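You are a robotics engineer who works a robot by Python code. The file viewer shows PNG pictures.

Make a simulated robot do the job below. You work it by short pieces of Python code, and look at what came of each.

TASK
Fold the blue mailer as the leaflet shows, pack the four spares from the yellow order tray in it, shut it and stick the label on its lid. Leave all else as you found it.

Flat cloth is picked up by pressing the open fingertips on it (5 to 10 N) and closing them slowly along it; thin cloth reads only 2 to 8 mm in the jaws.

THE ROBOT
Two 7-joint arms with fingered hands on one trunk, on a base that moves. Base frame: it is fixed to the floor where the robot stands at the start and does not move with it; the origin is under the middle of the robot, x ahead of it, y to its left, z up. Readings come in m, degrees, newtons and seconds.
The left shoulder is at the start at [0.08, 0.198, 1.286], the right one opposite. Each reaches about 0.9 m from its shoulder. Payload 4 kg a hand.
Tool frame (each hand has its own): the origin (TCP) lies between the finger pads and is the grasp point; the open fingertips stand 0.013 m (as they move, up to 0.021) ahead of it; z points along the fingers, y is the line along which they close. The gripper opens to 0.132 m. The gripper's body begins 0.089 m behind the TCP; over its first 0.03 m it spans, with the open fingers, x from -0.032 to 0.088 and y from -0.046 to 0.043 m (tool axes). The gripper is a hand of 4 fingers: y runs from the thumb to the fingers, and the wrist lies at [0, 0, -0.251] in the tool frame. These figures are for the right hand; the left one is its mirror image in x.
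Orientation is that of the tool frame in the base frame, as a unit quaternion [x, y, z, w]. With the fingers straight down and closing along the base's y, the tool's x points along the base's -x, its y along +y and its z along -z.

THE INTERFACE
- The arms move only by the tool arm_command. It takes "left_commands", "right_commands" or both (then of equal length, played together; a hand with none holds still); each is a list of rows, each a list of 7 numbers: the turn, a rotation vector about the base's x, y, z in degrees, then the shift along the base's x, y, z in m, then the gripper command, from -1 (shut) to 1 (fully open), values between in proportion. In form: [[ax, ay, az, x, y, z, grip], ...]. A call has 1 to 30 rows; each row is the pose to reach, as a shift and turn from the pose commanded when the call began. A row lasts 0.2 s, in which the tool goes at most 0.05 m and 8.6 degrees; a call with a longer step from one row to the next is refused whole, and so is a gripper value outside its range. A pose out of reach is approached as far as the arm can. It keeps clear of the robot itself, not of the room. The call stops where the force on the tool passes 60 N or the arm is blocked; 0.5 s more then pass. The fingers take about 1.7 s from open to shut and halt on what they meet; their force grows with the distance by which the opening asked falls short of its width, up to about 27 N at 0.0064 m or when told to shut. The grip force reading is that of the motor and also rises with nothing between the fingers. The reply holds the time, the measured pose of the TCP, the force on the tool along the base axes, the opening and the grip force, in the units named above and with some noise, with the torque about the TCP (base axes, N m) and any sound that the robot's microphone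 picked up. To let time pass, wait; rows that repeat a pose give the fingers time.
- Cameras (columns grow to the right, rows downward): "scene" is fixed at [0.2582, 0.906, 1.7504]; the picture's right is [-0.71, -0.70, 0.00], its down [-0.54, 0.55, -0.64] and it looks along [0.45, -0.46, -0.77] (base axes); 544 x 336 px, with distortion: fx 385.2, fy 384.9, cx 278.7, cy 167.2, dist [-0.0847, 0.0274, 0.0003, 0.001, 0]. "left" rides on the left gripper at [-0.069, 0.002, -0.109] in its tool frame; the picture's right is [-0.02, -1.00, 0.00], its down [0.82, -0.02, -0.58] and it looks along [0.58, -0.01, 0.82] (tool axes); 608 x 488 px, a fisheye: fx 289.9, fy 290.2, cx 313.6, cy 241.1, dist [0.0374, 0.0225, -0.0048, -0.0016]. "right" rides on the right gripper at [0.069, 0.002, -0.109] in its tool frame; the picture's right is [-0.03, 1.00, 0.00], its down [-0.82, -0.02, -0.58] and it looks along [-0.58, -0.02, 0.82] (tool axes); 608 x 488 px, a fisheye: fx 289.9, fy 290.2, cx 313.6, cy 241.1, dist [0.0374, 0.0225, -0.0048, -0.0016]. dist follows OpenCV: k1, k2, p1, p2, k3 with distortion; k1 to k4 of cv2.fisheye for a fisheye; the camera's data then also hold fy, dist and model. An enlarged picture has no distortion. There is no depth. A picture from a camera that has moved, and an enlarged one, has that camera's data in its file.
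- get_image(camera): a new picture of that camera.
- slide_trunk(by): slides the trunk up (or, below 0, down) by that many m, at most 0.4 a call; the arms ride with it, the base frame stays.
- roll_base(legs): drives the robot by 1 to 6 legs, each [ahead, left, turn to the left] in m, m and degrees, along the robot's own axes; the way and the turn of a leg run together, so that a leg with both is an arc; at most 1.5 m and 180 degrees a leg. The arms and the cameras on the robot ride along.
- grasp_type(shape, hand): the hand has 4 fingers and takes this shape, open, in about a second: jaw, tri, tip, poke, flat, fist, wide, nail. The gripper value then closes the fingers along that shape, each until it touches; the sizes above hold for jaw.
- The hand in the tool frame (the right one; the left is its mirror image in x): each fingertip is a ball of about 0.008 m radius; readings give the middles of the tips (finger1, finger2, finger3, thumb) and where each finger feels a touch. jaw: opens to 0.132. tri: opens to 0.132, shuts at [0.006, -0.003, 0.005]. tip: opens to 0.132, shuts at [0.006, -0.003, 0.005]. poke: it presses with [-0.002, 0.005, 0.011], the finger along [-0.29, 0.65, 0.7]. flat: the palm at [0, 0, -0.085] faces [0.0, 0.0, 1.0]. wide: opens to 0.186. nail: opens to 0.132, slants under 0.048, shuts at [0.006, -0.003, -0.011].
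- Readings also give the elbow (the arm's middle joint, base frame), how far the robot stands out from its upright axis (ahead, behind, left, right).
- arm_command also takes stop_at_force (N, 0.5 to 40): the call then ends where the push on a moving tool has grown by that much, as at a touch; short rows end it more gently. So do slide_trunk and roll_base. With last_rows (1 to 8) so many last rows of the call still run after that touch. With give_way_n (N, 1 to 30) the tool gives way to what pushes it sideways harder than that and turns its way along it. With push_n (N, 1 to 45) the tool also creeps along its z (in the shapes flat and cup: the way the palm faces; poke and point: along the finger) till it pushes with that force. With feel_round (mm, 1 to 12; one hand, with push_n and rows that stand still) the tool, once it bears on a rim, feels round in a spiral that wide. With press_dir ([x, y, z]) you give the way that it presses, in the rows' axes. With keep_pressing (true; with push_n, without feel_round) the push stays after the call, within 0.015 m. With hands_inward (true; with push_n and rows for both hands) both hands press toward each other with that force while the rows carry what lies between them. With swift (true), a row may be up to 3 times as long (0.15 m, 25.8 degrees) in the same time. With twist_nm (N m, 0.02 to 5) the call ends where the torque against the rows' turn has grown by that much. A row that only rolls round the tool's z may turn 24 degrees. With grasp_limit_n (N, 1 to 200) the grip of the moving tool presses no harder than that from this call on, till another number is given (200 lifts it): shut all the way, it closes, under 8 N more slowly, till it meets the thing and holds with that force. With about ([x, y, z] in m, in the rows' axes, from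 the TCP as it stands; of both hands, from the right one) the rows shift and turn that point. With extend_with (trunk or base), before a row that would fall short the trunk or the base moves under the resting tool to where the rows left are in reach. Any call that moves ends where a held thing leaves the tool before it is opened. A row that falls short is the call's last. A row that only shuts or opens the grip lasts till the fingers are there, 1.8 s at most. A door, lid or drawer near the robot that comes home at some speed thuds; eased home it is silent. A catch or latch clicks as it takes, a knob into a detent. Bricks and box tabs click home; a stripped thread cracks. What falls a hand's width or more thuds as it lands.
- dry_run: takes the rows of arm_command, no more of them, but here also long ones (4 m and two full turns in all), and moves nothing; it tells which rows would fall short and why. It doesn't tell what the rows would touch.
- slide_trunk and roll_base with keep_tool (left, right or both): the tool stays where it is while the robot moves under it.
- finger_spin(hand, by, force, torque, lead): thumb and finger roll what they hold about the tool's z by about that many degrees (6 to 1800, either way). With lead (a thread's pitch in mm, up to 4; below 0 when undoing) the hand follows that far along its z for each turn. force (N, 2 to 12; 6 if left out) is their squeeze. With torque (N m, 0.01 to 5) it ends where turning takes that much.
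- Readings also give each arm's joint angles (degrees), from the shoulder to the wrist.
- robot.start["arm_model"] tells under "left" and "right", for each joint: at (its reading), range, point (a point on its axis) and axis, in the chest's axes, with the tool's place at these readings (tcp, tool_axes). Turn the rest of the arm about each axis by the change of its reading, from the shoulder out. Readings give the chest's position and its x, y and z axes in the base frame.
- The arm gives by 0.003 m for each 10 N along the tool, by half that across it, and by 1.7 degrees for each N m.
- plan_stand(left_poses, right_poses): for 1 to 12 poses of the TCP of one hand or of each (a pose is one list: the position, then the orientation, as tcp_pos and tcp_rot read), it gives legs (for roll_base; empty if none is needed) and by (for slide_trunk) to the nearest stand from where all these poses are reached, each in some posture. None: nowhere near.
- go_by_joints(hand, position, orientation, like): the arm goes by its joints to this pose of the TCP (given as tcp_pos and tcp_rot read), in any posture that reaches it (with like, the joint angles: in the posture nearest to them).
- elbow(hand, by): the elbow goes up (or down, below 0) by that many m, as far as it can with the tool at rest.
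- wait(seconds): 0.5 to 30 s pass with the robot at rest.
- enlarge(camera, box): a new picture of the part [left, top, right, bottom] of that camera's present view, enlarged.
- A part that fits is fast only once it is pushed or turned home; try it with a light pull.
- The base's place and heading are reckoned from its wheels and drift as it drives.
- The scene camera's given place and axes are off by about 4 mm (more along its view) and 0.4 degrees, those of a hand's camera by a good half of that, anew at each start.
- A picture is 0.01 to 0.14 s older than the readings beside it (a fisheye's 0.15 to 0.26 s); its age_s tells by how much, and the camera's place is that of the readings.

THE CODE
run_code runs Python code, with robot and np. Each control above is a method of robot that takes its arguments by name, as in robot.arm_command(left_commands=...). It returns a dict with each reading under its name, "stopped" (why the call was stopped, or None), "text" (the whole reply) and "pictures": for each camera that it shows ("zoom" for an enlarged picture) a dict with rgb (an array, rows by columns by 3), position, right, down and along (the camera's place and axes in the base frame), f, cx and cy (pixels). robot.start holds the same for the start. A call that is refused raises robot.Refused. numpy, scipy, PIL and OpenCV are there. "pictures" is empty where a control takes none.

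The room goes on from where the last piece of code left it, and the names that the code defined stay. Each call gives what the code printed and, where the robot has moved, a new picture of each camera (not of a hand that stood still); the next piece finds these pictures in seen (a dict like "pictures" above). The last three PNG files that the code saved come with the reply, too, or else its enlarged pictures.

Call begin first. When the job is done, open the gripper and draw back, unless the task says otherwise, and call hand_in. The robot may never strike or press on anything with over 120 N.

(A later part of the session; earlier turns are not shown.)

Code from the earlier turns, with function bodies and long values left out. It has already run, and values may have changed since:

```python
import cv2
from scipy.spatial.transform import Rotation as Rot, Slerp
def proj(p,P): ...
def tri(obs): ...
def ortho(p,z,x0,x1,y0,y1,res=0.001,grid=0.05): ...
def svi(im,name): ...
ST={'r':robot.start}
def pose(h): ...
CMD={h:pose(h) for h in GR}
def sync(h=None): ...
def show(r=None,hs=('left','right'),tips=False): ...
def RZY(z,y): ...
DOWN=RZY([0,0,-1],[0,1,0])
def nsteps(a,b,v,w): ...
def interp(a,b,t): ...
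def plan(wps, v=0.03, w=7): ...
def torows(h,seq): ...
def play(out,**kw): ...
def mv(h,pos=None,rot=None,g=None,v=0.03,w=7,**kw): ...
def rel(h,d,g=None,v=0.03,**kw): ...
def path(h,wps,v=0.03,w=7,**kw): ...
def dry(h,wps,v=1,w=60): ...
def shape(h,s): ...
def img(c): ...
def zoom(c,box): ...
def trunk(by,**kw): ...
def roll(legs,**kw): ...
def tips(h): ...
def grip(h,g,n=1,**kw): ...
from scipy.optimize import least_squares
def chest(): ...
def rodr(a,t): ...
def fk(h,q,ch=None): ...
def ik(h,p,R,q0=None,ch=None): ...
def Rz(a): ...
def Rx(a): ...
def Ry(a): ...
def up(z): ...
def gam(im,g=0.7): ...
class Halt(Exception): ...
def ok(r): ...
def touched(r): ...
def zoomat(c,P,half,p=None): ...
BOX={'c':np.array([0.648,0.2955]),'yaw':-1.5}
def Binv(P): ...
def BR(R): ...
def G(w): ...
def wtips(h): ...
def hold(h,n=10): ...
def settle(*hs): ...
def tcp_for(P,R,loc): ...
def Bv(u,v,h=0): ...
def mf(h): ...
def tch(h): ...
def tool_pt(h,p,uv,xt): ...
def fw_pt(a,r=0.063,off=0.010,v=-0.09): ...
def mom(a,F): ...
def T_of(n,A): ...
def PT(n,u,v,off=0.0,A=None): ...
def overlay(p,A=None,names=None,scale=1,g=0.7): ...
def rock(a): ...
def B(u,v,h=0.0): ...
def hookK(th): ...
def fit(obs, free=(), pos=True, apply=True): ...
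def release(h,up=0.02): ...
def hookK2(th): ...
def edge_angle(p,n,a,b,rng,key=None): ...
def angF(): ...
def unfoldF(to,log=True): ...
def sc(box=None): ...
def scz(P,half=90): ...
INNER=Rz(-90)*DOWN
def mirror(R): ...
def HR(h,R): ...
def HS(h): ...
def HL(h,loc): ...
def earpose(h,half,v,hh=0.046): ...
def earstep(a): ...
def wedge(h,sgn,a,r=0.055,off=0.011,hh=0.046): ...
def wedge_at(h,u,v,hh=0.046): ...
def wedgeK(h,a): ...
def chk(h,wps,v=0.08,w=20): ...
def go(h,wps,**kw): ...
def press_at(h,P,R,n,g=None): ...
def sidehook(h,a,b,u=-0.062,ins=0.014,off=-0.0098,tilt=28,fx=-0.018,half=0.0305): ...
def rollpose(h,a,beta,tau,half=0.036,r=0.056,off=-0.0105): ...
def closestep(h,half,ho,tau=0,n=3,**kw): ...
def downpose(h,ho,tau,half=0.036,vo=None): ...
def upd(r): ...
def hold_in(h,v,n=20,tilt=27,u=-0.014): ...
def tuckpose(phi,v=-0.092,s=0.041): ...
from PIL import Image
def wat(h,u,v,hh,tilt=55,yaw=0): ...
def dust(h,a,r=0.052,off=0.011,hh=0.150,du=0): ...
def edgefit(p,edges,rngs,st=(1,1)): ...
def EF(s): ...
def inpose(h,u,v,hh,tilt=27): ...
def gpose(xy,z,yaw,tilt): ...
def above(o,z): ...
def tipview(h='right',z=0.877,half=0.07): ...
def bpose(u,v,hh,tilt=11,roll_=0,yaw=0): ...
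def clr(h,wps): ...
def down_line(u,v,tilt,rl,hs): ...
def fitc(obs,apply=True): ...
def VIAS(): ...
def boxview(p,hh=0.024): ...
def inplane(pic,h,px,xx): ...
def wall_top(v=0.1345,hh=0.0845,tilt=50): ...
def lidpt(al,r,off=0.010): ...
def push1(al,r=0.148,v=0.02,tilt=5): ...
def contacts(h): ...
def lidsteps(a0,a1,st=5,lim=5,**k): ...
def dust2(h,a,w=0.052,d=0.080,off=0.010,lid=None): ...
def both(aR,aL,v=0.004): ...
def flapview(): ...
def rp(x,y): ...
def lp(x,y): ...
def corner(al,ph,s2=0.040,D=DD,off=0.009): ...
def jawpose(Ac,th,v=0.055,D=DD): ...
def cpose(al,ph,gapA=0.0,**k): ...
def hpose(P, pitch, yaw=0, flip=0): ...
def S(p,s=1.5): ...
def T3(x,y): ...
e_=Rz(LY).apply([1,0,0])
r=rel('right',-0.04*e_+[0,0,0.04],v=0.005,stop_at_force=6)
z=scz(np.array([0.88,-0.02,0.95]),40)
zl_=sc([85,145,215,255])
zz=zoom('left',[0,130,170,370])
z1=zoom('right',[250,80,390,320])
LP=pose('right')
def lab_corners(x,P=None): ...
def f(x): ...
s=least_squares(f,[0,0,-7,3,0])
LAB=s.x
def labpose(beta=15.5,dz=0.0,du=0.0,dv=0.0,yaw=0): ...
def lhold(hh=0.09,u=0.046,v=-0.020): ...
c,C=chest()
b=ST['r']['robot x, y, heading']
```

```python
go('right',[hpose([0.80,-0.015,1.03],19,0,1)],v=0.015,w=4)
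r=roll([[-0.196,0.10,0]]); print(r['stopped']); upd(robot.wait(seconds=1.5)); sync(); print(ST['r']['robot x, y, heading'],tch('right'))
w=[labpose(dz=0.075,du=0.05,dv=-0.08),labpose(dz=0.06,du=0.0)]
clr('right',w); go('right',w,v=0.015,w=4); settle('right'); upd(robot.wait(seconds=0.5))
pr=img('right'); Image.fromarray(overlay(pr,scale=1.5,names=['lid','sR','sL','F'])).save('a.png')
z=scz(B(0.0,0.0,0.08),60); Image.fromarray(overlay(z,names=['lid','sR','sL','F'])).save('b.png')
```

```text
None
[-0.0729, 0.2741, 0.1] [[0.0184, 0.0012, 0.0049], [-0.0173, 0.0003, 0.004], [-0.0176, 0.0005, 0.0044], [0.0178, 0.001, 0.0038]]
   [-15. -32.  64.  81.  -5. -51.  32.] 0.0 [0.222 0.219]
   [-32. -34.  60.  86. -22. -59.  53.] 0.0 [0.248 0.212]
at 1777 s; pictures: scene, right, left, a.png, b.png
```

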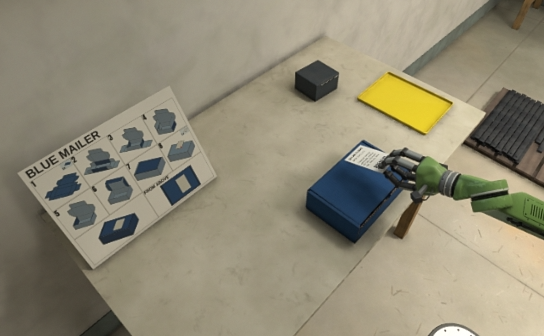

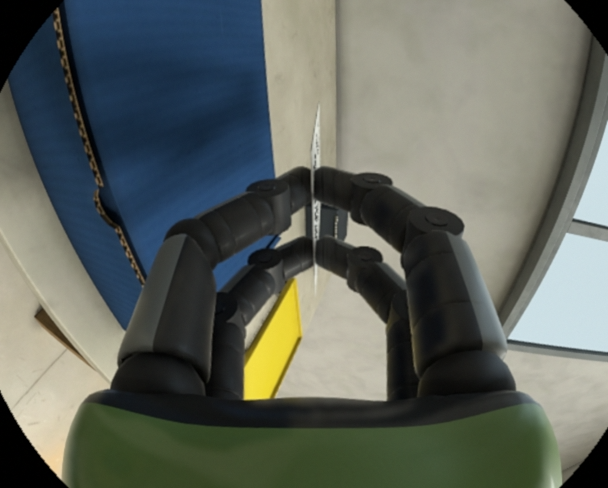

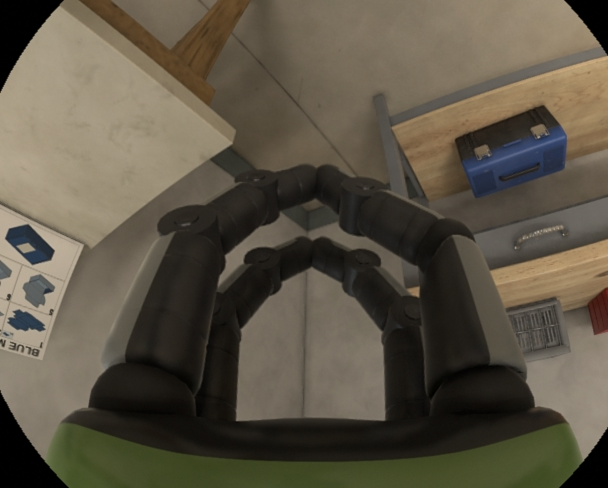

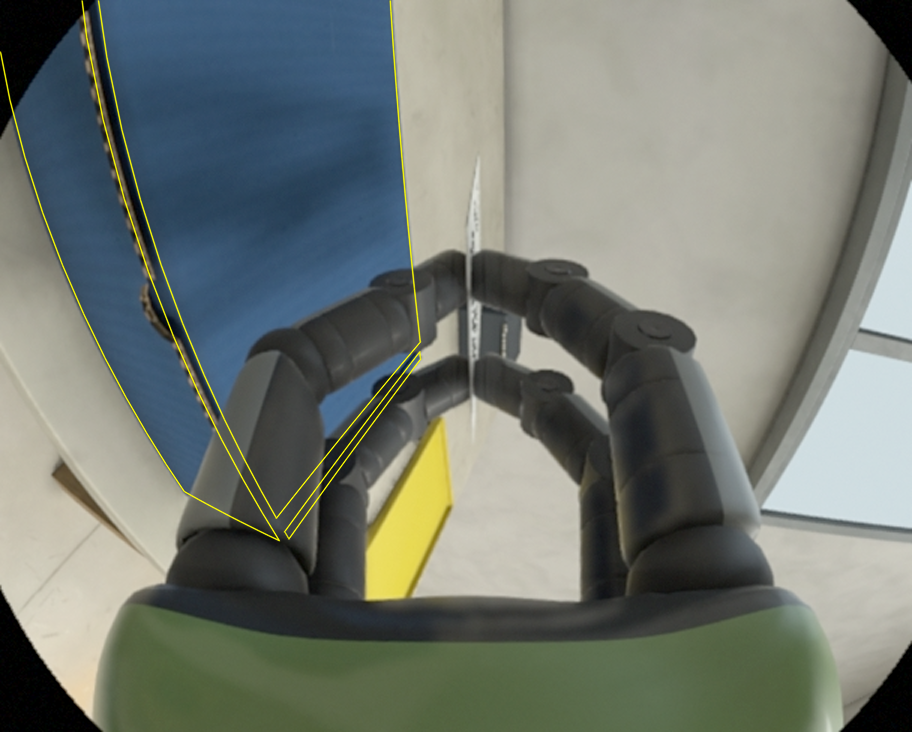

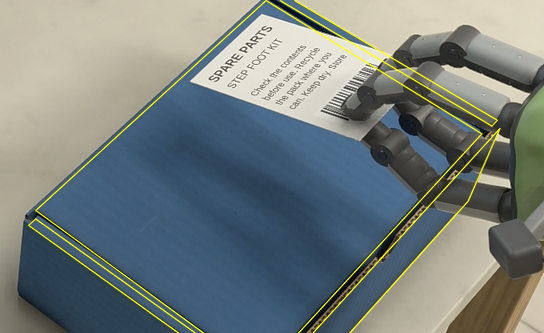

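```python
print(proj(pr,np.array([B(-0.0855,-0.016,0.0755),B(-0.0855,0,0.066),B(-0.0855,0.016,0.0755)])).round(1))
go('right',[labpose(dz=0.012)],v=0.008,w=3); settle('right'); upd(robot.wait(seconds=0.5))
z1=zoom('right',[250,80,390,320]); LP=pose('right')
im=np.ascontiguousarray(gam(z1['rgb'],0.7))
for u_ in proj(z1,lab_corners(LAB,LP)): cv2.circle(im,tuple(int(round(a)) for a in u_),5,(255,0,0),1)
Image.fromarray(im).save('a.png')
print(Binv(lab_corners(LAB,LP)))
pr=img('right'); Image.fromarray(overlay(pr,scale=1.5,names=['lid','sR','sL','F'])).save('b.png')
z=scz(B(0.0,0.0,0.075),70); Image.fromarray(cv2.resize(gam(z['rgb'],0.8),None,fx=2,fy=2,interpolation=cv2.INTER_CUBIC)).save('c.png')
```

```text
[[119.  232. ]
 [ 97.3 201.9]
 [ 95.8 172.3]]
[[-0.0535  0.0164  0.1204]
 [-0.053  -0.0595  0.1209]
 [ 0.0563  0.017   0.0897]
 [ 0.0568 -0.059   0.0902]]
at 1780 s; pictures: scene, right, a.png, b.png, c.png
```

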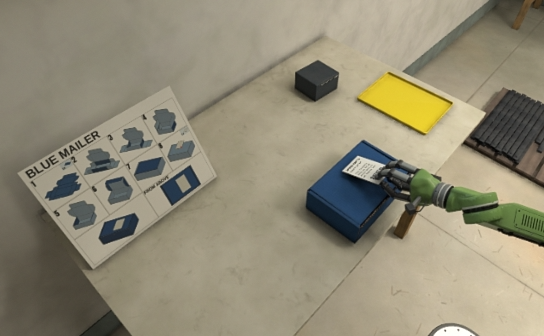

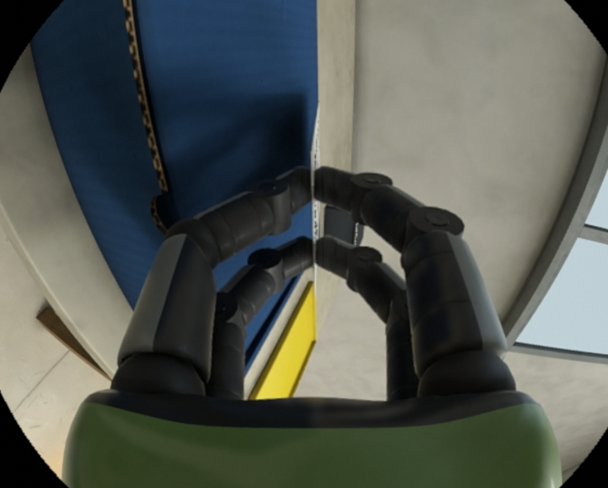

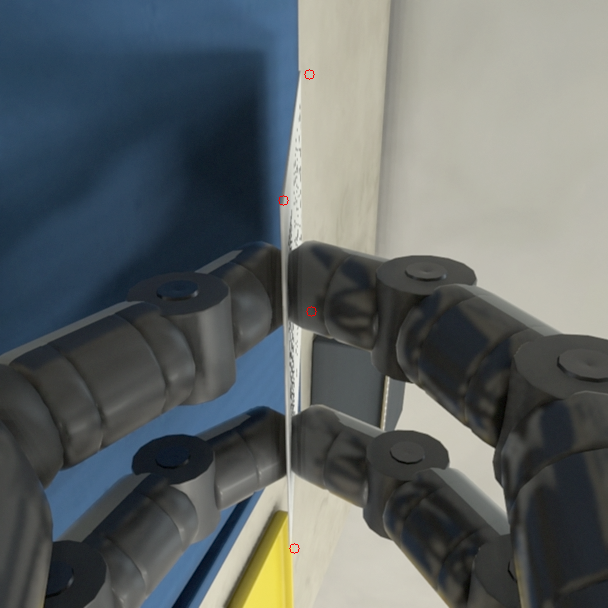

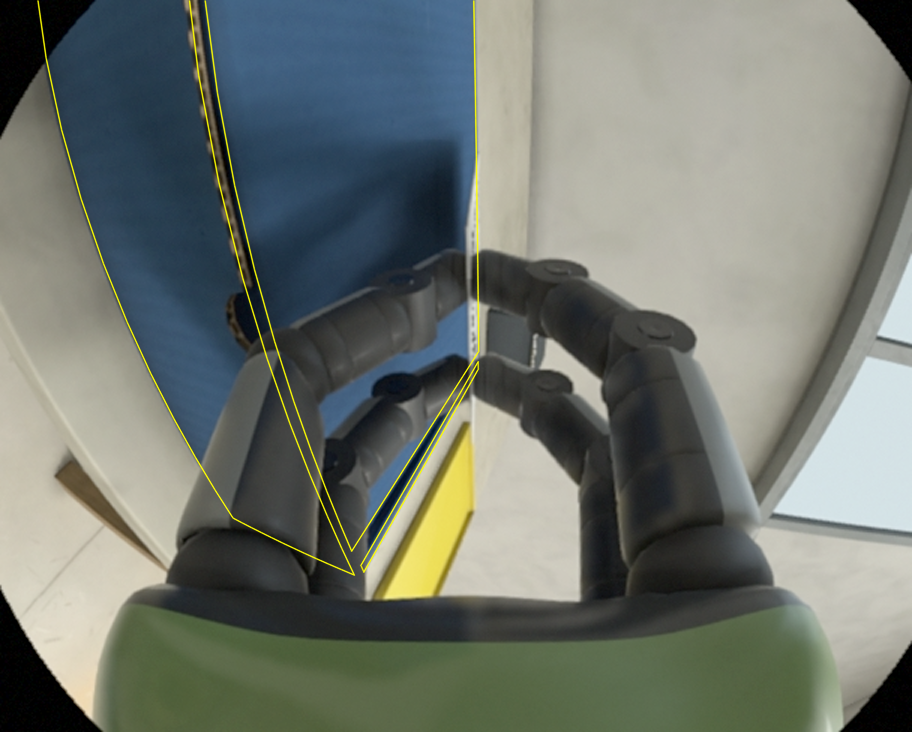

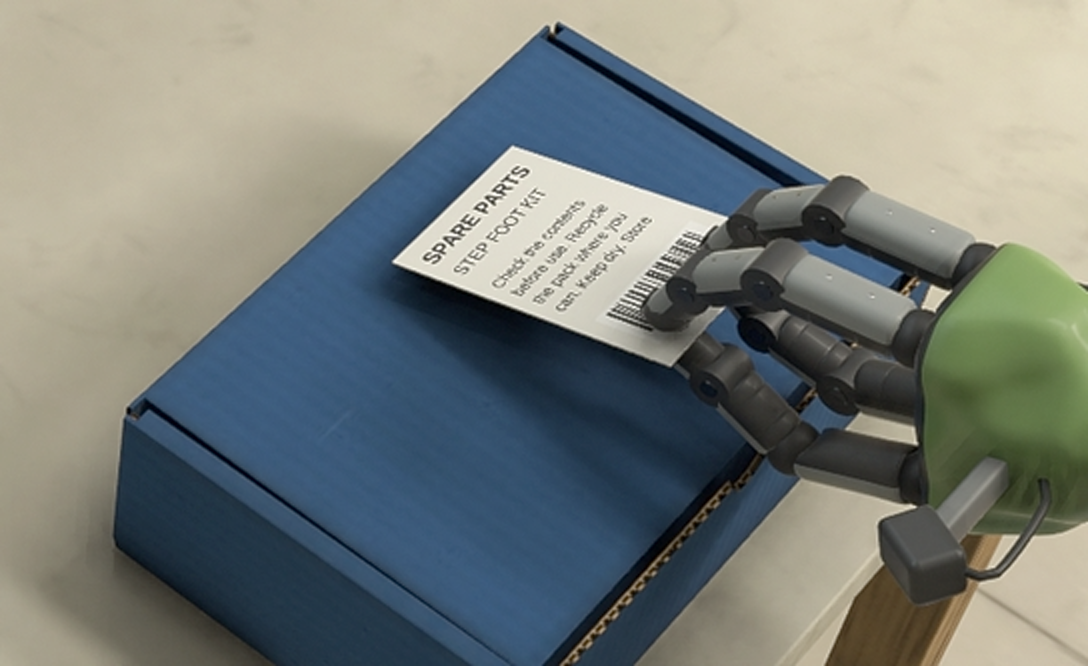

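```python
LAB[3]=2.7
w=[(np.array([0.44,0.72,1.04]),HR('left',Rz(-20)*Ry(-20)*Rz(-40)*DOWN)),lhold(0.17,0.02,0.24),lhold(0.14,0.046,0.06),lhold(0.115)]
clr('left',w); go('left',w,v=0.025,w=7); settle('left')
r=path('right',[labpose(dz=0.0)],v=0.001,w=1,stop_at_force=3); print(r['stopped']); settle('right'); upd(robot.wait(seconds=0.5)); print(mf('right'),Binv(lab_corners(LAB,pose('right'))))
z1=zoom('right',[250,80,390,320]); LP=pose('right')
im=np.ascontiguousarray(gam(z1['rgb'],0.7))
for u_ in proj(z1,lab_corners(LAB,LP)): cv2.circle(im,tuple(int(round(a)) for a in u_),5,(255,0,0),1)
Image.fromarray(im).save('a.png')
pl=img('left'); Image.fromarray(overlay(pl,scale=1.5,names=['lid','sR','sL','F'])).save('b.png')
z=scz(B(0.0,0.0,0.075),70); Image.fromarray(cv2.resize(gam(z['rgb'],0.8),None,fx=2,fy=2,interpolation=cv2.INTER_CUBIC)).save('c.png'); print(Binv(wtips('left')))
```

```text
[  31.   -6.   77.   58.   59. -143.   -2.] 0.0 [0.198 0.346]
   [  19.   28.   63.   15.   89. -130.   55.] 0.0 [0.269 0.416]
   [   0.   26.   57.   21.   74. -111.   58.] 0.0 [0.248 0.378]
   [  -8.   28.   51.   22.   67. -101.   57.] 0.0 [0.242 0.363]
stopped in row 14 (right hand): the force on the tool changed by as much as was asked; the commanded pose now lies on the row's line, as far along as the tool got
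[-0.13  0.02 -0.37] [[-0.0528  0.0168  0.1087]
 [-0.052  -0.0592  0.1082]
 [ 0.0571  0.0181  0.0784]
 [ 0.0579 -0.0579  0.0779]]
[[ 0.0568 -0.0451  0.1368]
 [ 0.0482 -0.019   0.1144]
 [ 0.0406 -0.0218  0.1149]
 [ 0.0463 -0.047   0.1383]]
at 1794 s; pictures: scene, right, left, a.png, b.png, c.png
```

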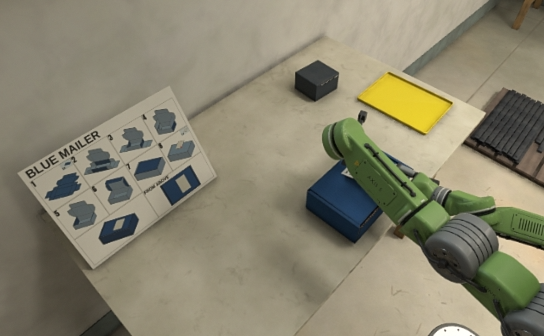

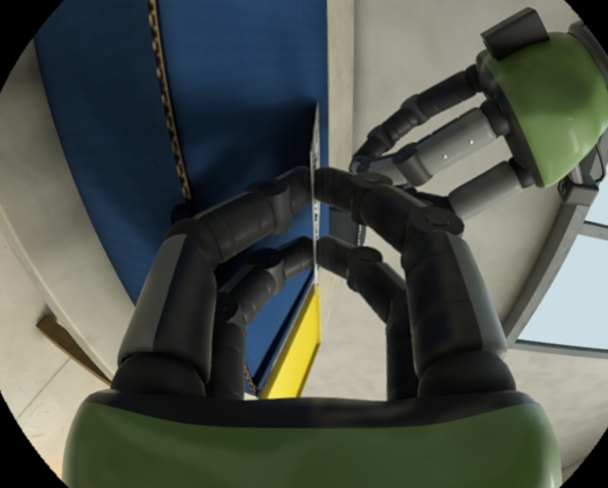

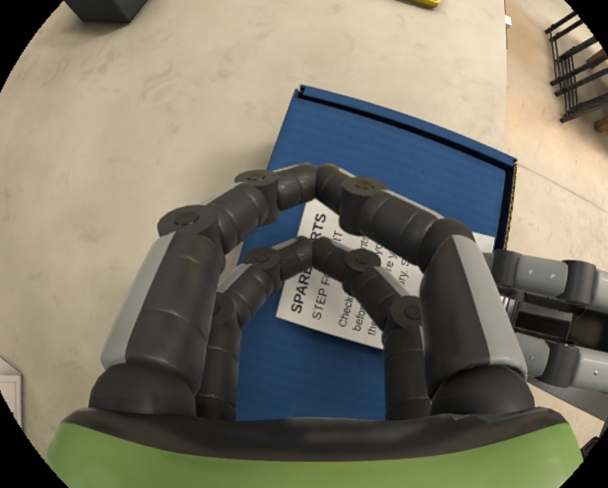

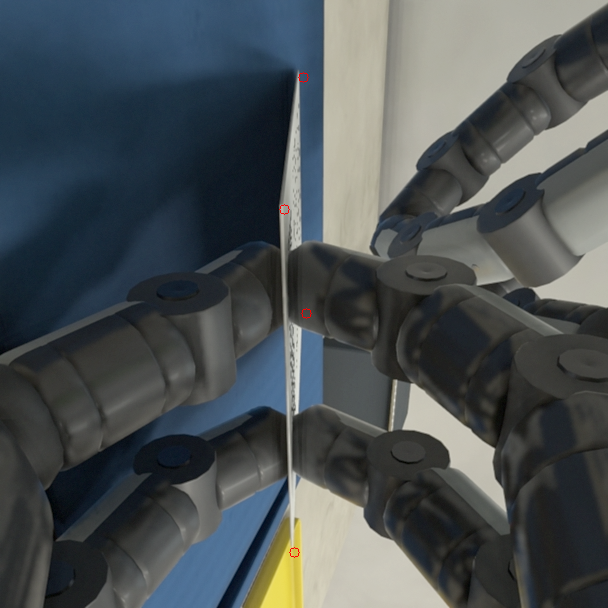

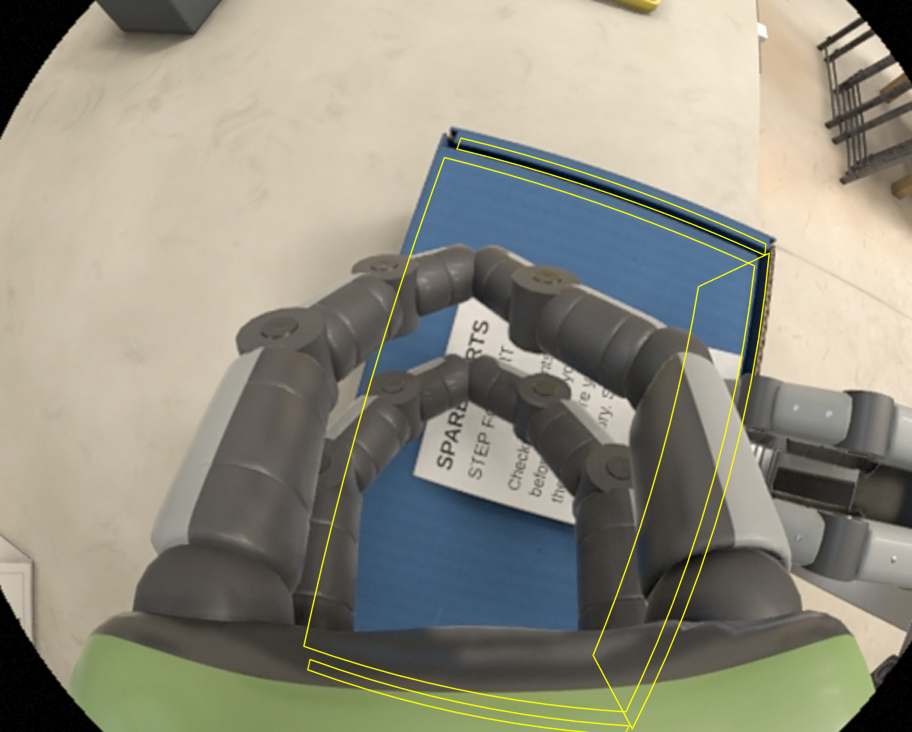

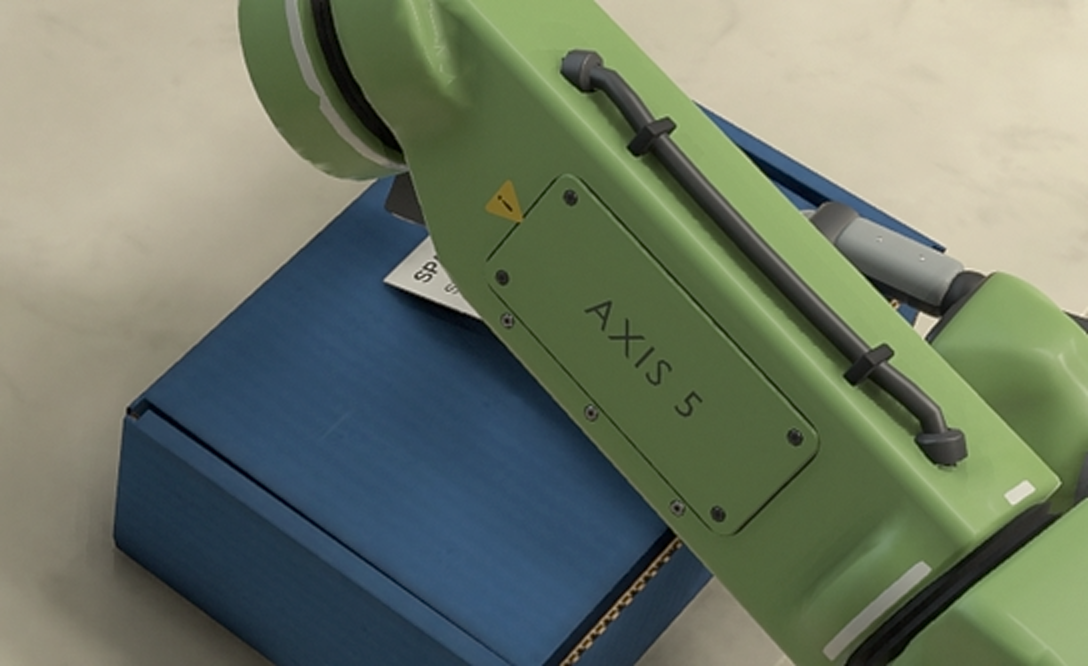

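```python
ok(rel('right',[0,0,-0.0015],v=0.001)); settle('right'); print(Binv(lab_corners(LAB,pose('right'))).round(4)[2:],mf('right'))
go('left',[lhold(0.097,0.049)],v=0.004); settle('left'); upd(robot.wait(seconds=0.8)); f0=mf('left').copy(); print(f0,Binv(wtips('left'))[1:3])
for k in range(14):
    ok(rel('left',[0,0,-0.0007],v=0.001)); upd(robot.wait(seconds=0.8)); f=mf('left'); print(k,f,Binv(wtips('left'))[1:3,2].round(4),tch('left'),mf('right'))
    if f[2]>0.9: break
z1=zoom('right',[250,80,390,320]); Image.fromarray(gam(z1['rgb'],0.7)).save('a.png')
```

```text
[[ 0.057   0.0176  0.0776]
 [ 0.0577 -0.0584  0.0772]] [ 0.62 -0.14  3.01]
[0.   0.06 0.17] [[ 0.0518 -0.0166  0.0971]
 [ 0.0442 -0.0194  0.0976]]
0 [ 0.    0.12 -0.1 ] [0.0957 0.0962] None [0.4  0.08 2.82]
1 [0.07 0.11 0.3 ] [0.0963 0.0968] None [ 0.34 -0.19  2.93]
2 [-0.16 -0.26  0.  ] [0.0963 0.0968] None [ 0.27 -0.03  3.12]
3 [ 0.12  0.1  -0.18] [0.0945 0.095 ] None [ 0.6  -0.32  2.95]
4 [ 0.08  0.04 -0.27] [0.094  0.0945] None [ 0.29 -0.21  3.21]
5 [0.25 0.06 0.14] [0.092  0.0925] None [ 0.33 -0.2   3.11]
6 [-0.09  0.16 -0.11] [0.0915 0.092 ] None [ 0.31 -0.3   3.35]
7 [0.17 0.04 0.12] [0.0908 0.0913] None [0.2  0.06 3.06]
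8 [ 0.03 -0.1   0.07] [0.0908 0.0913] None [ 0.21 -0.08  3.29]
9 [ 0.34 -0.16  0.79] [0.0902 0.0907] None [ 0.39 -0.38  2.94]
10 [0.52 0.01 0.55] [0.0902 0.0907] None [-0.08  0.07  2.81]
11 [ 0.31 -0.21  3.15] [0.09   0.0905] None [ 0.42 -0.05  2.98]
at 1813 s; pictures: scene, left, a.png
```

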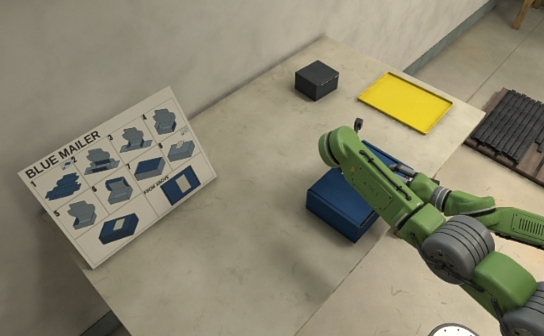

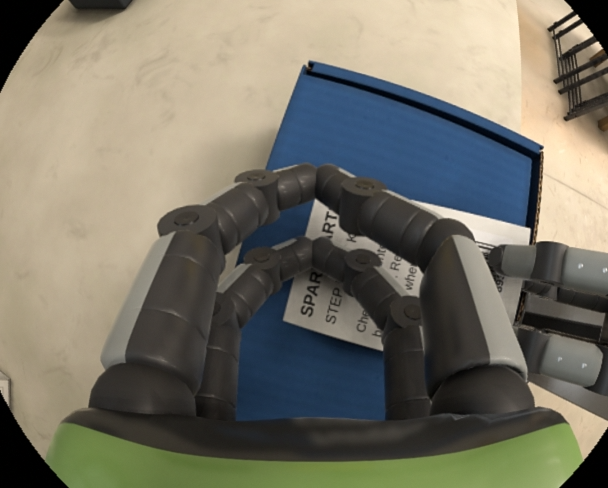

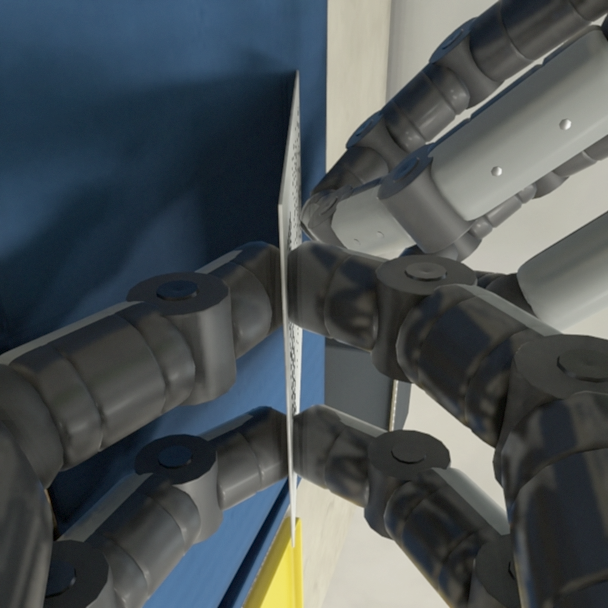

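```python
p0,R0=CMD['right'][:2]
ok(play({'right':[(p0+[0,0,0.001],R0,-1),(p0+[0,0,0.002],R0,G(0.002)),(p0+[0,0,0.003],R0,G(0.004)),(p0+[0,0,0.004],R0,G(0.006)),(p0+[0,0,0.005],R0,G(0.008)),(p0+[0,0,0.005],R0,G(0.008))]})); settle('right'); print(ST['r']['right_grip_width'],tch('right'),mf('right'),mf('left'))
z1=zoom('right',[250,80,390,320]); Image.fromarray(gam(z1['rgb'],0.7)).save('a.png')
ok(rel('right',Bv(-0.012,0,0.0),v=0.002)); settle('right'); print(tch('right'),mf('right'),mf('left'))
z1=zoom('right',[250,80,390,320]); Image.fromarray(gam(z1['rgb'],0.7)).save('b.png')
ok(rel('right',Bv(-0.020,0,0.0),v=0.002)); settle('right'); print(tch('right'),mf('right'),mf('left'))
z1=zoom('right',[200,60,420,320]); Image.fromarray(gam(z1['rgb'],0.7)).save('c.png')
```

```text
0.0082 [None, None, [-0.018, -0.0449, -0.0277], None] [-0.2  -1.11  2.29] [0.36 0.11 3.13]
None [ 0.07  0.34 -0.56] [0.05 0.2  2.52]
None [-0.23 -0.12  0.1 ] [-0.05 -0.37 -0.25]
at 1820 s; pictures: scene, right, a.png, b.png, c.png
```

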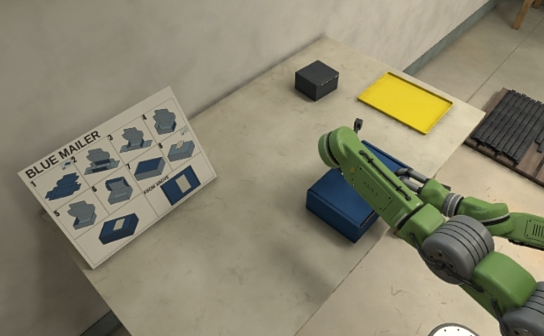

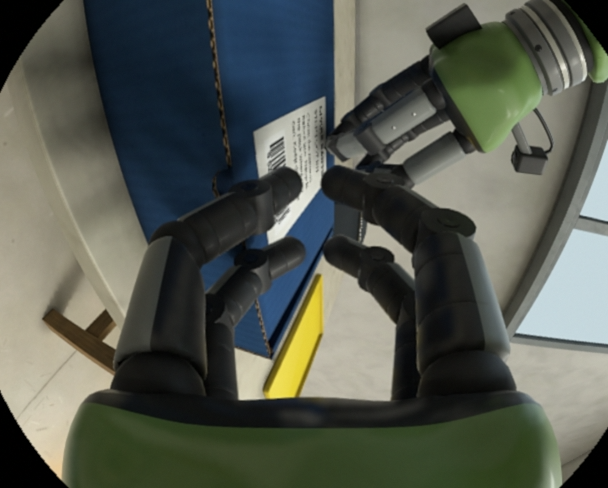

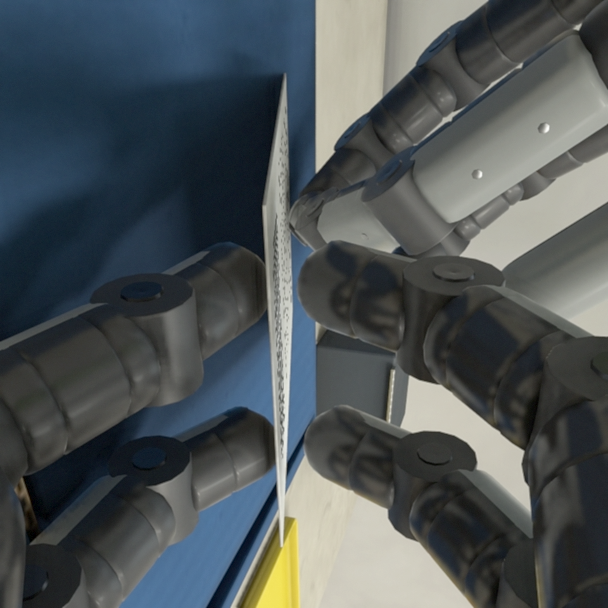

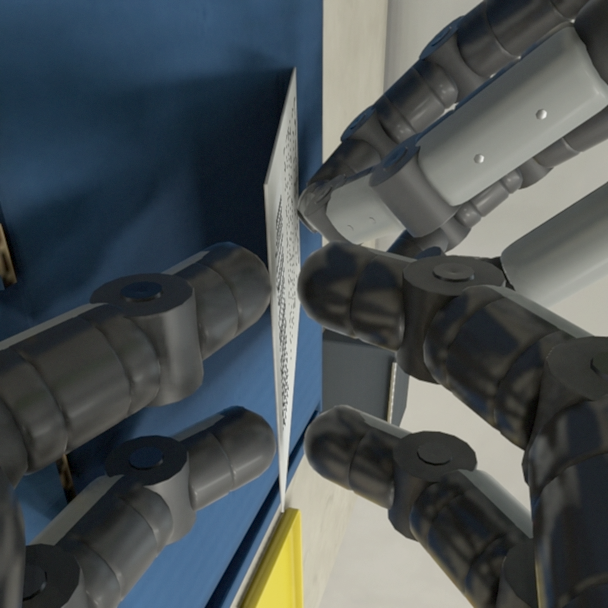

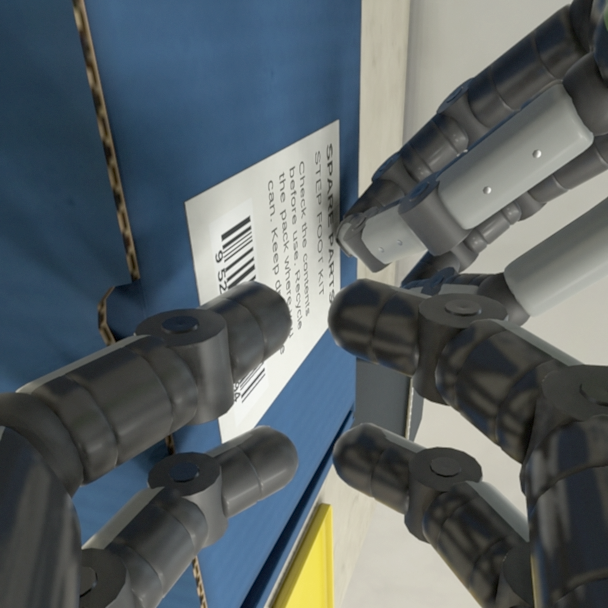

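```python
go('left',[lhold(0.12,0.049),lhold(0.17,0.03,0.12),lhold(0.19,0.0,0.26)],v=0.02)
p0,R0=CMD['right'][:2]
w=[(p0+Bv(-0.01,0,0.03),R0,1),hpose(B(-0.07,-0.02,0.17),45,BOX['yaw'],1),bpose(-0.04,-0.02,0.18,25,0,-45),bpose(-0.02,-0.02,0.17,10)]
clr('right',w); go('right',w,v=0.02,w=7); settle('right'); upd(robot.wait(seconds=0.5))
def lidview(p,hh=0.075):
    res=0.0003; V,U=np.meshgrid(np.arange(0.15,-0.15,-res),np.arange(0.105,-0.105,-res)); P=B(0,0,hh)+U[...,None]*Bv(1,0,0)+V[...,None]*Bv(0,1,0)
    uv=proj(p,P.reshape(-1,3)).reshape(*U.shape,2).astype(np.float32); im=cv2.remap(np.asarray(p['rgb']),uv[...,0],uv[...,1],cv2.INTER_CUBIC); im=np.ascontiguousarray(gam(im,0.8))
    def px(u,v): return (int(round((0.15-v)/res)),int(round((0.105-u)/res)))
    cv2.rectangle(im,px(0.057,0.018),px(-0.057,-0.058),(255,0,0),1); cv2.rectangle(im,px(0.0855,0.132),px(-0.0855,-0.132),(255,255,0),1)
    return im
pr=img('right'); Image.fromarray(lidview(pr)).save('a.png')
z=scz(B(0.0,0.0,0.075),70); Image.fromarray(lidview(z)).save('b.png')
```

```text
[-36. -44.  63.  88. -31. -58.  62.] 0.0 [0.268 0.222]
   [-29. -34.  86.  71.  11. -98.  53.] 0.0 [0.244 0.214]
   [ -30.   13.   75.   30.   29. -140.   27.] 0.0 [0.211 0.275]
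   [ -19.   20.   67.   32.   52. -142.  -18.] 0.0 [0.223 0.318]
at 1831 s; pictures: scene, right, left, a.png, b.png
```

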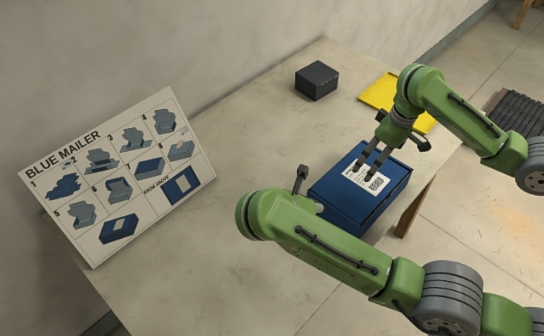

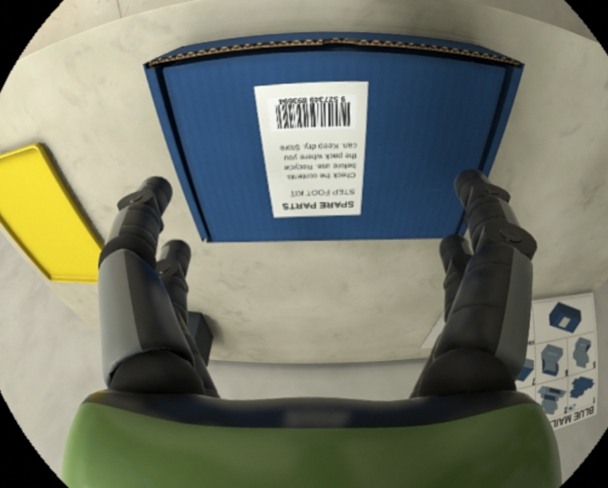

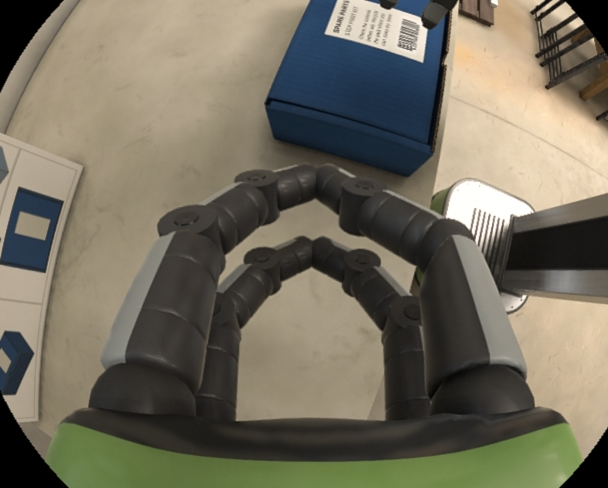

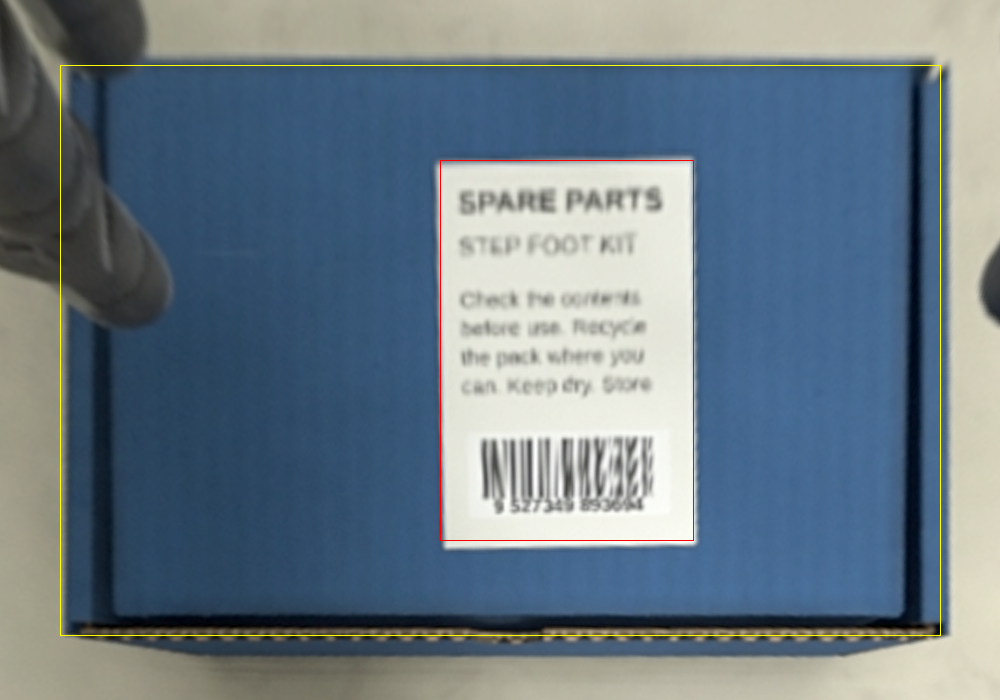

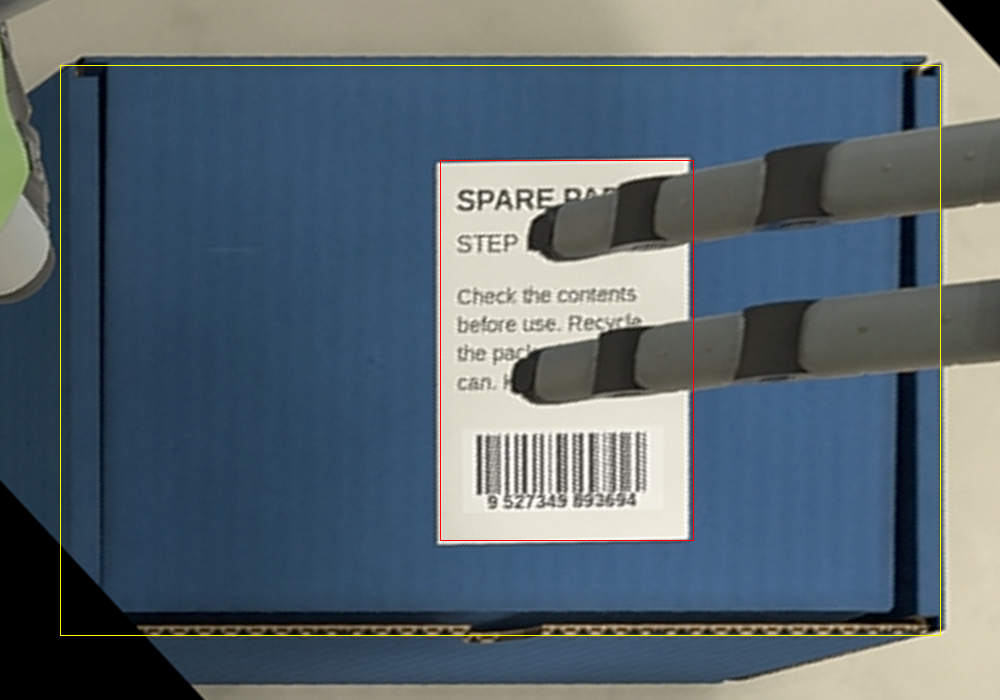

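```python
r=roll([[0.10,0,0]],keep_tool='both'); print(r['stopped']); upd(robot.wait(seconds=1.5)); sync()
def ppose(u,v,hh): return bpose(u,v,hh,-1.0)
print(dry('right',[ppose(0,-0.021,0.11),ppose(0.03,-0.021,0.08),ppose(-0.03,-0.021,0.08),ppose(-0.03,-0.021,0.11)]))
go('right',[ppose(0,-0.021,0.115)+(G(0.020),)],v=0.015); grip('right',G(0.020),4)
def presslab(u,v,n=12,t=2.0):
    go('right',[ppose(u,v,0.097)],v=0.01); settle('right')
    r=rel('right',[0,0,-0.02],v=0.002,stop_at_force=3); assert r['stopped']
    hold('right',n); upd(robot.wait(seconds=t)); print(u,v,mf('right'),[(c[0],c[1]) for c in contacts('right')])
    hold('right',3); release('right',0.014)
presslab(0,-0.021)
z=scz(B(0.0,0.0,0.075),70); Image.fromarray(lidview(z)).save('b.png')
```

```text
None
every row is in reach
right fingertips at the last pose, as now bent (base frame): [[0.506, 0.323, 0.963], [0.542, 0.324, 0.963], [0.546, 0.176, 0.962], [0.51, 0.175, 0.963]]
0 -0.021 [-1.92 -1.87 12.91] [(1, array([ 0.0229, -0.0049,  0.0758])), (2, array([ 0.0228, -0.0379,  0.0758]))]
at 1848 s; pictures: scene, right, b.png
```

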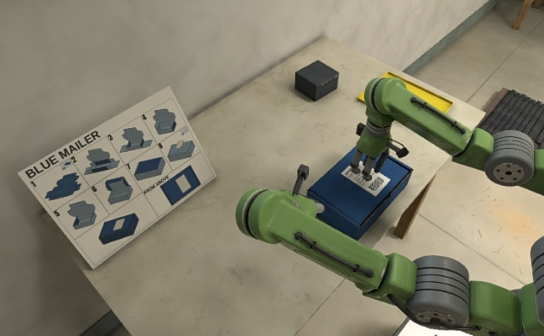

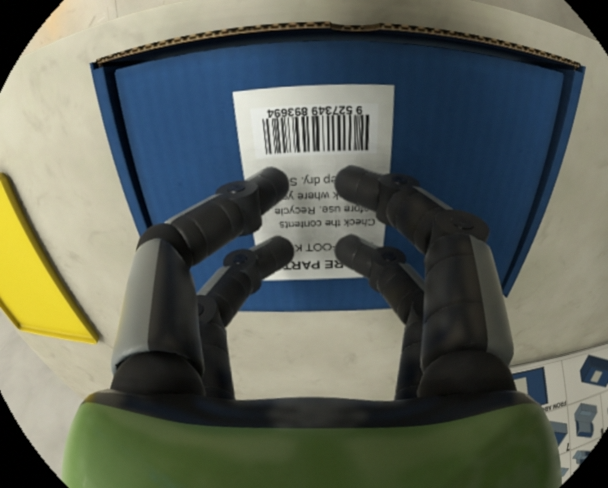

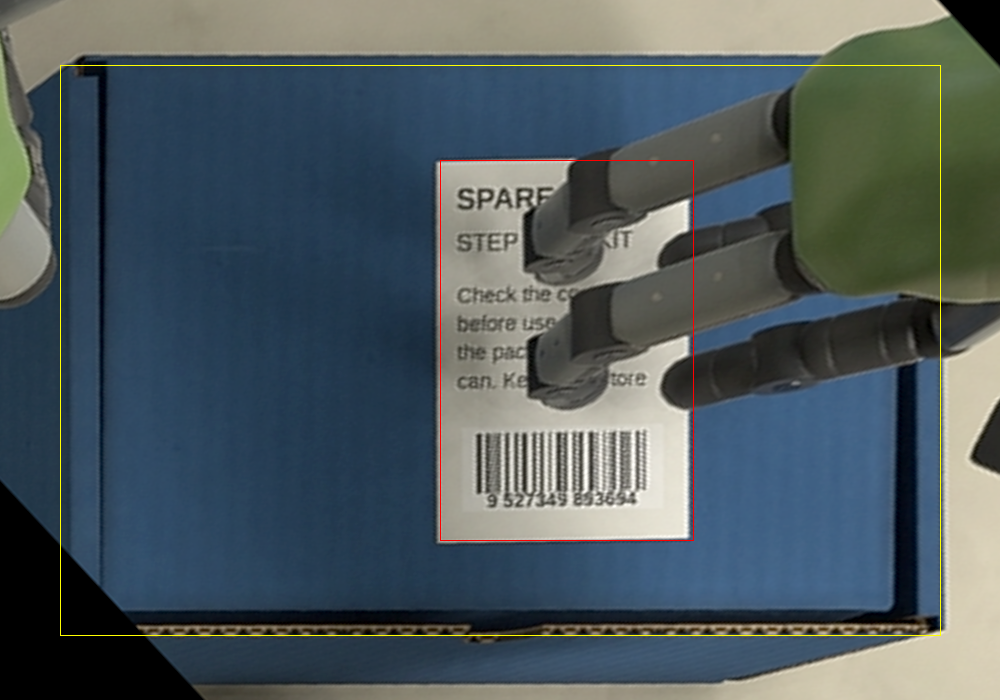

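```python
def ppose(u,v,hh): return bpose(u,v,hh,2.2)
for wdt,us in ((0.040,(-0.027,0.026)),(0.002,(0.026,0.016,-0.018,-0.027))):
    go('right',[ppose(us[0],-0.021,0.099)+(G(wdt),)],v=0.01); grip('right',G(wdt),5)
    for u_ in us: presslab(u_,-0.021,n=14,t=1.5)
go('right',[bpose(-0.02,-0.02,0.17,10)+(1,)],v=0.02); grip('right',1,5); settle('right'); upd(robot.wait(seconds=0.5))
pr=img('right'); Image.fromarray(lidview(pr)).save('a.png')
```

```text
-0.027 -0.021 [-0.74 -0.31 13.49] [(0, array([-0.0471,  0.0051,  0.074 ])), (2, array([-0.0114, -0.0497,  0.0756])), (3, array([-0.0474, -0.0523,  0.0739]))]
0.026 -0.021 [-1.25 -0.56 14.72] [(0, array([0.006 , 0.006 , 0.0792])), (2, array([ 0.0424, -0.0491,  0.08  ])), (3, array([ 0.0055, -0.0525,  0.0781]))]
0.026 -0.021 [-0.69  0.13 13.9 ] []
0.016 -0.021 [-1.76 -0.86 13.22] []
-0.018 -0.021 [-0.86  0.35 13.74] []
-0.027 -0.021 [-0.38  0.06 13.41] []
at 1912 s; pictures: scene, right, a.png
```

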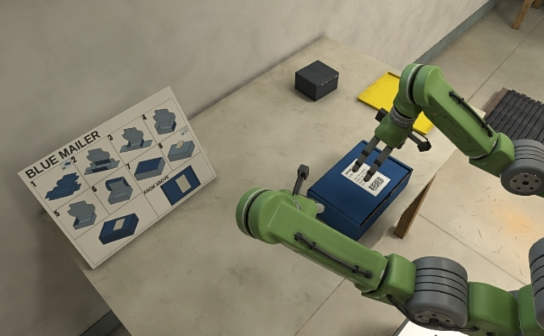

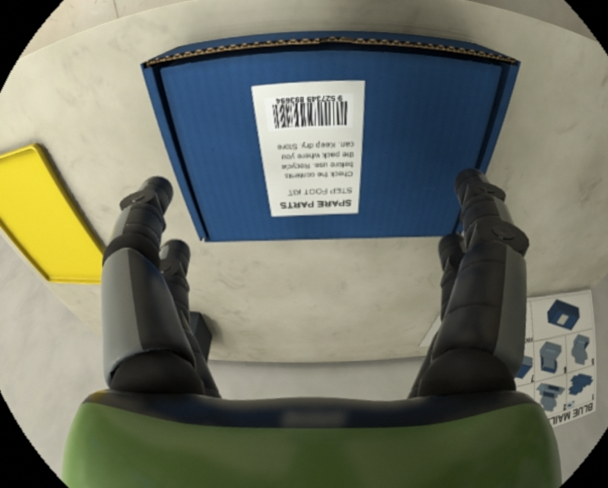

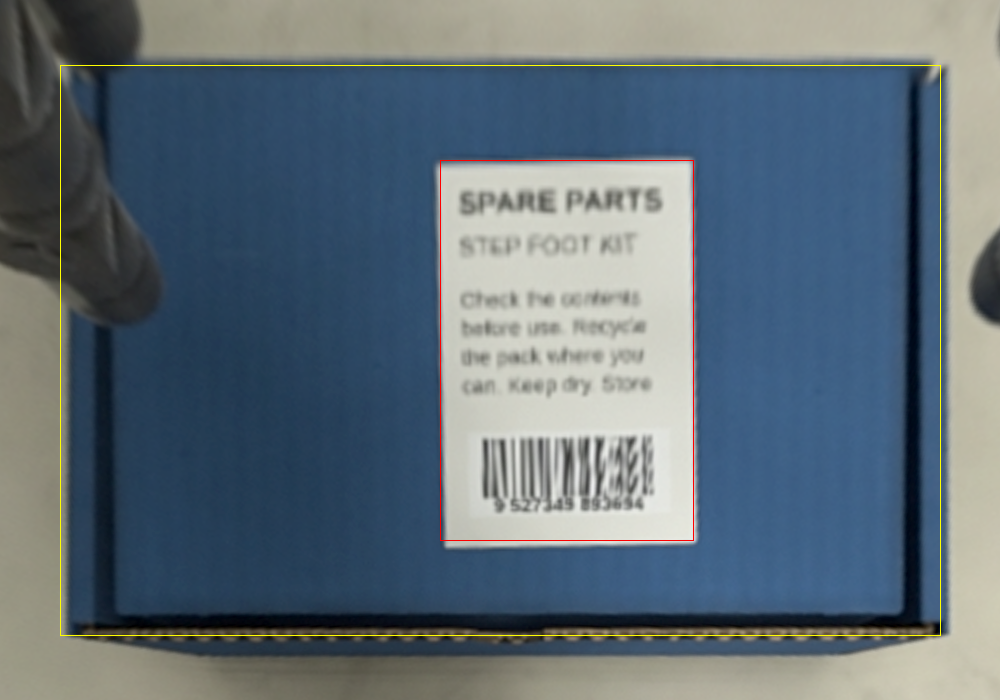

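```python
w=[lhold(0.15,0.0,0.16),lhold(0.10,0.0,0.075)]
clr('left',w)
def rub(u,hh): return bpose(u,-0.021-0.078,hh,2.2)
clr('right',[rub(0,0.12),rub(0,0.09)])
go('right',[rub(0,0.13),rub(0,0.099)],v=0.015)
go('left',w,v=0.02); settle('left')
r=rel('left',[0,0,-0.022],v=0.002,stop_at_force=3); assert r['stopped']; hold('left',18)
z0=scz(B(0.0,0.0,0.075),70); L0=img('left')
r=rel('right',[0,0,-0.02],v=0.002,stop_at_force=3); assert r['stopped']; hold('right',4); upd(robot.wait(seconds=0.8)); print(mf('right'),contacts('right'))
R0_=img('right')
for k in range(4):
    p0,Rr=CMD['right'][:2]
    ok(play({'right':[(p0+Bv(0.001*i,0,0),Rr,1) for i in (1,2,2,2)]},push_n=4,keep_pressing=True,press_dir=[0,0,-1])); upd(robot.wait(seconds=0.6)); print(mf('right'),mf('left'),Binv(wtips('right'))[0].round(4))
L1=img('left'); R1_=img('right')
release('right',0.014)
Image.fromarray(np.hstack([lidview(L0)[:,300:800],lidview(L1)[:,300:800]])).save('a.png')
Image.fromarray(np.hstack([lidview(R0_)[:,350:950],lidview(R1_)[:,350:950]])).save('b.png')
```

```text
[  14.  -16.   89.   44.   98. -141.   75.] 0.0 [0.188 0.302]
   [   2.  -19.   80.   53.   83. -124.   70.] 0.0 [0.196 0.275]
   [ -12.   -3.   83.   38.   68. -158.  -11.] 0.0 [0.212 0.289]
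   [ -12.   -4.   77.   44.   64. -153.  -15.] 0.0 [0.212 0.287]
[ 0.54 -0.41  3.57] [(0, array([-0.0187, -0.0264,  0.0761]), array([-0.0192, -0.0269,  0.0818])), (1, array([ 0.0171, -0.0278,  0.0769]), array([ 0.0164, -0.0271,  0.083 ]))]
[-1.75 -0.56  3.87] [-0.09  0.29 18.22] [-0.0181 -0.0249  0.0826]
[-1.09 -0.67  4.9 ] [-0.2   0.01 18.04] [-0.0169 -0.0257  0.0817]
[-2.17 -0.34  3.72] [-0.05 -0.41 18.29] [-0.0138 -0.0247  0.0826]
[-1.91 -0.04  4.09] [-0.2  -0.66 18.18] [-0.0125 -0.0243  0.0816]
at 1935 s; pictures: scene, right, left, a.png, b.png
```

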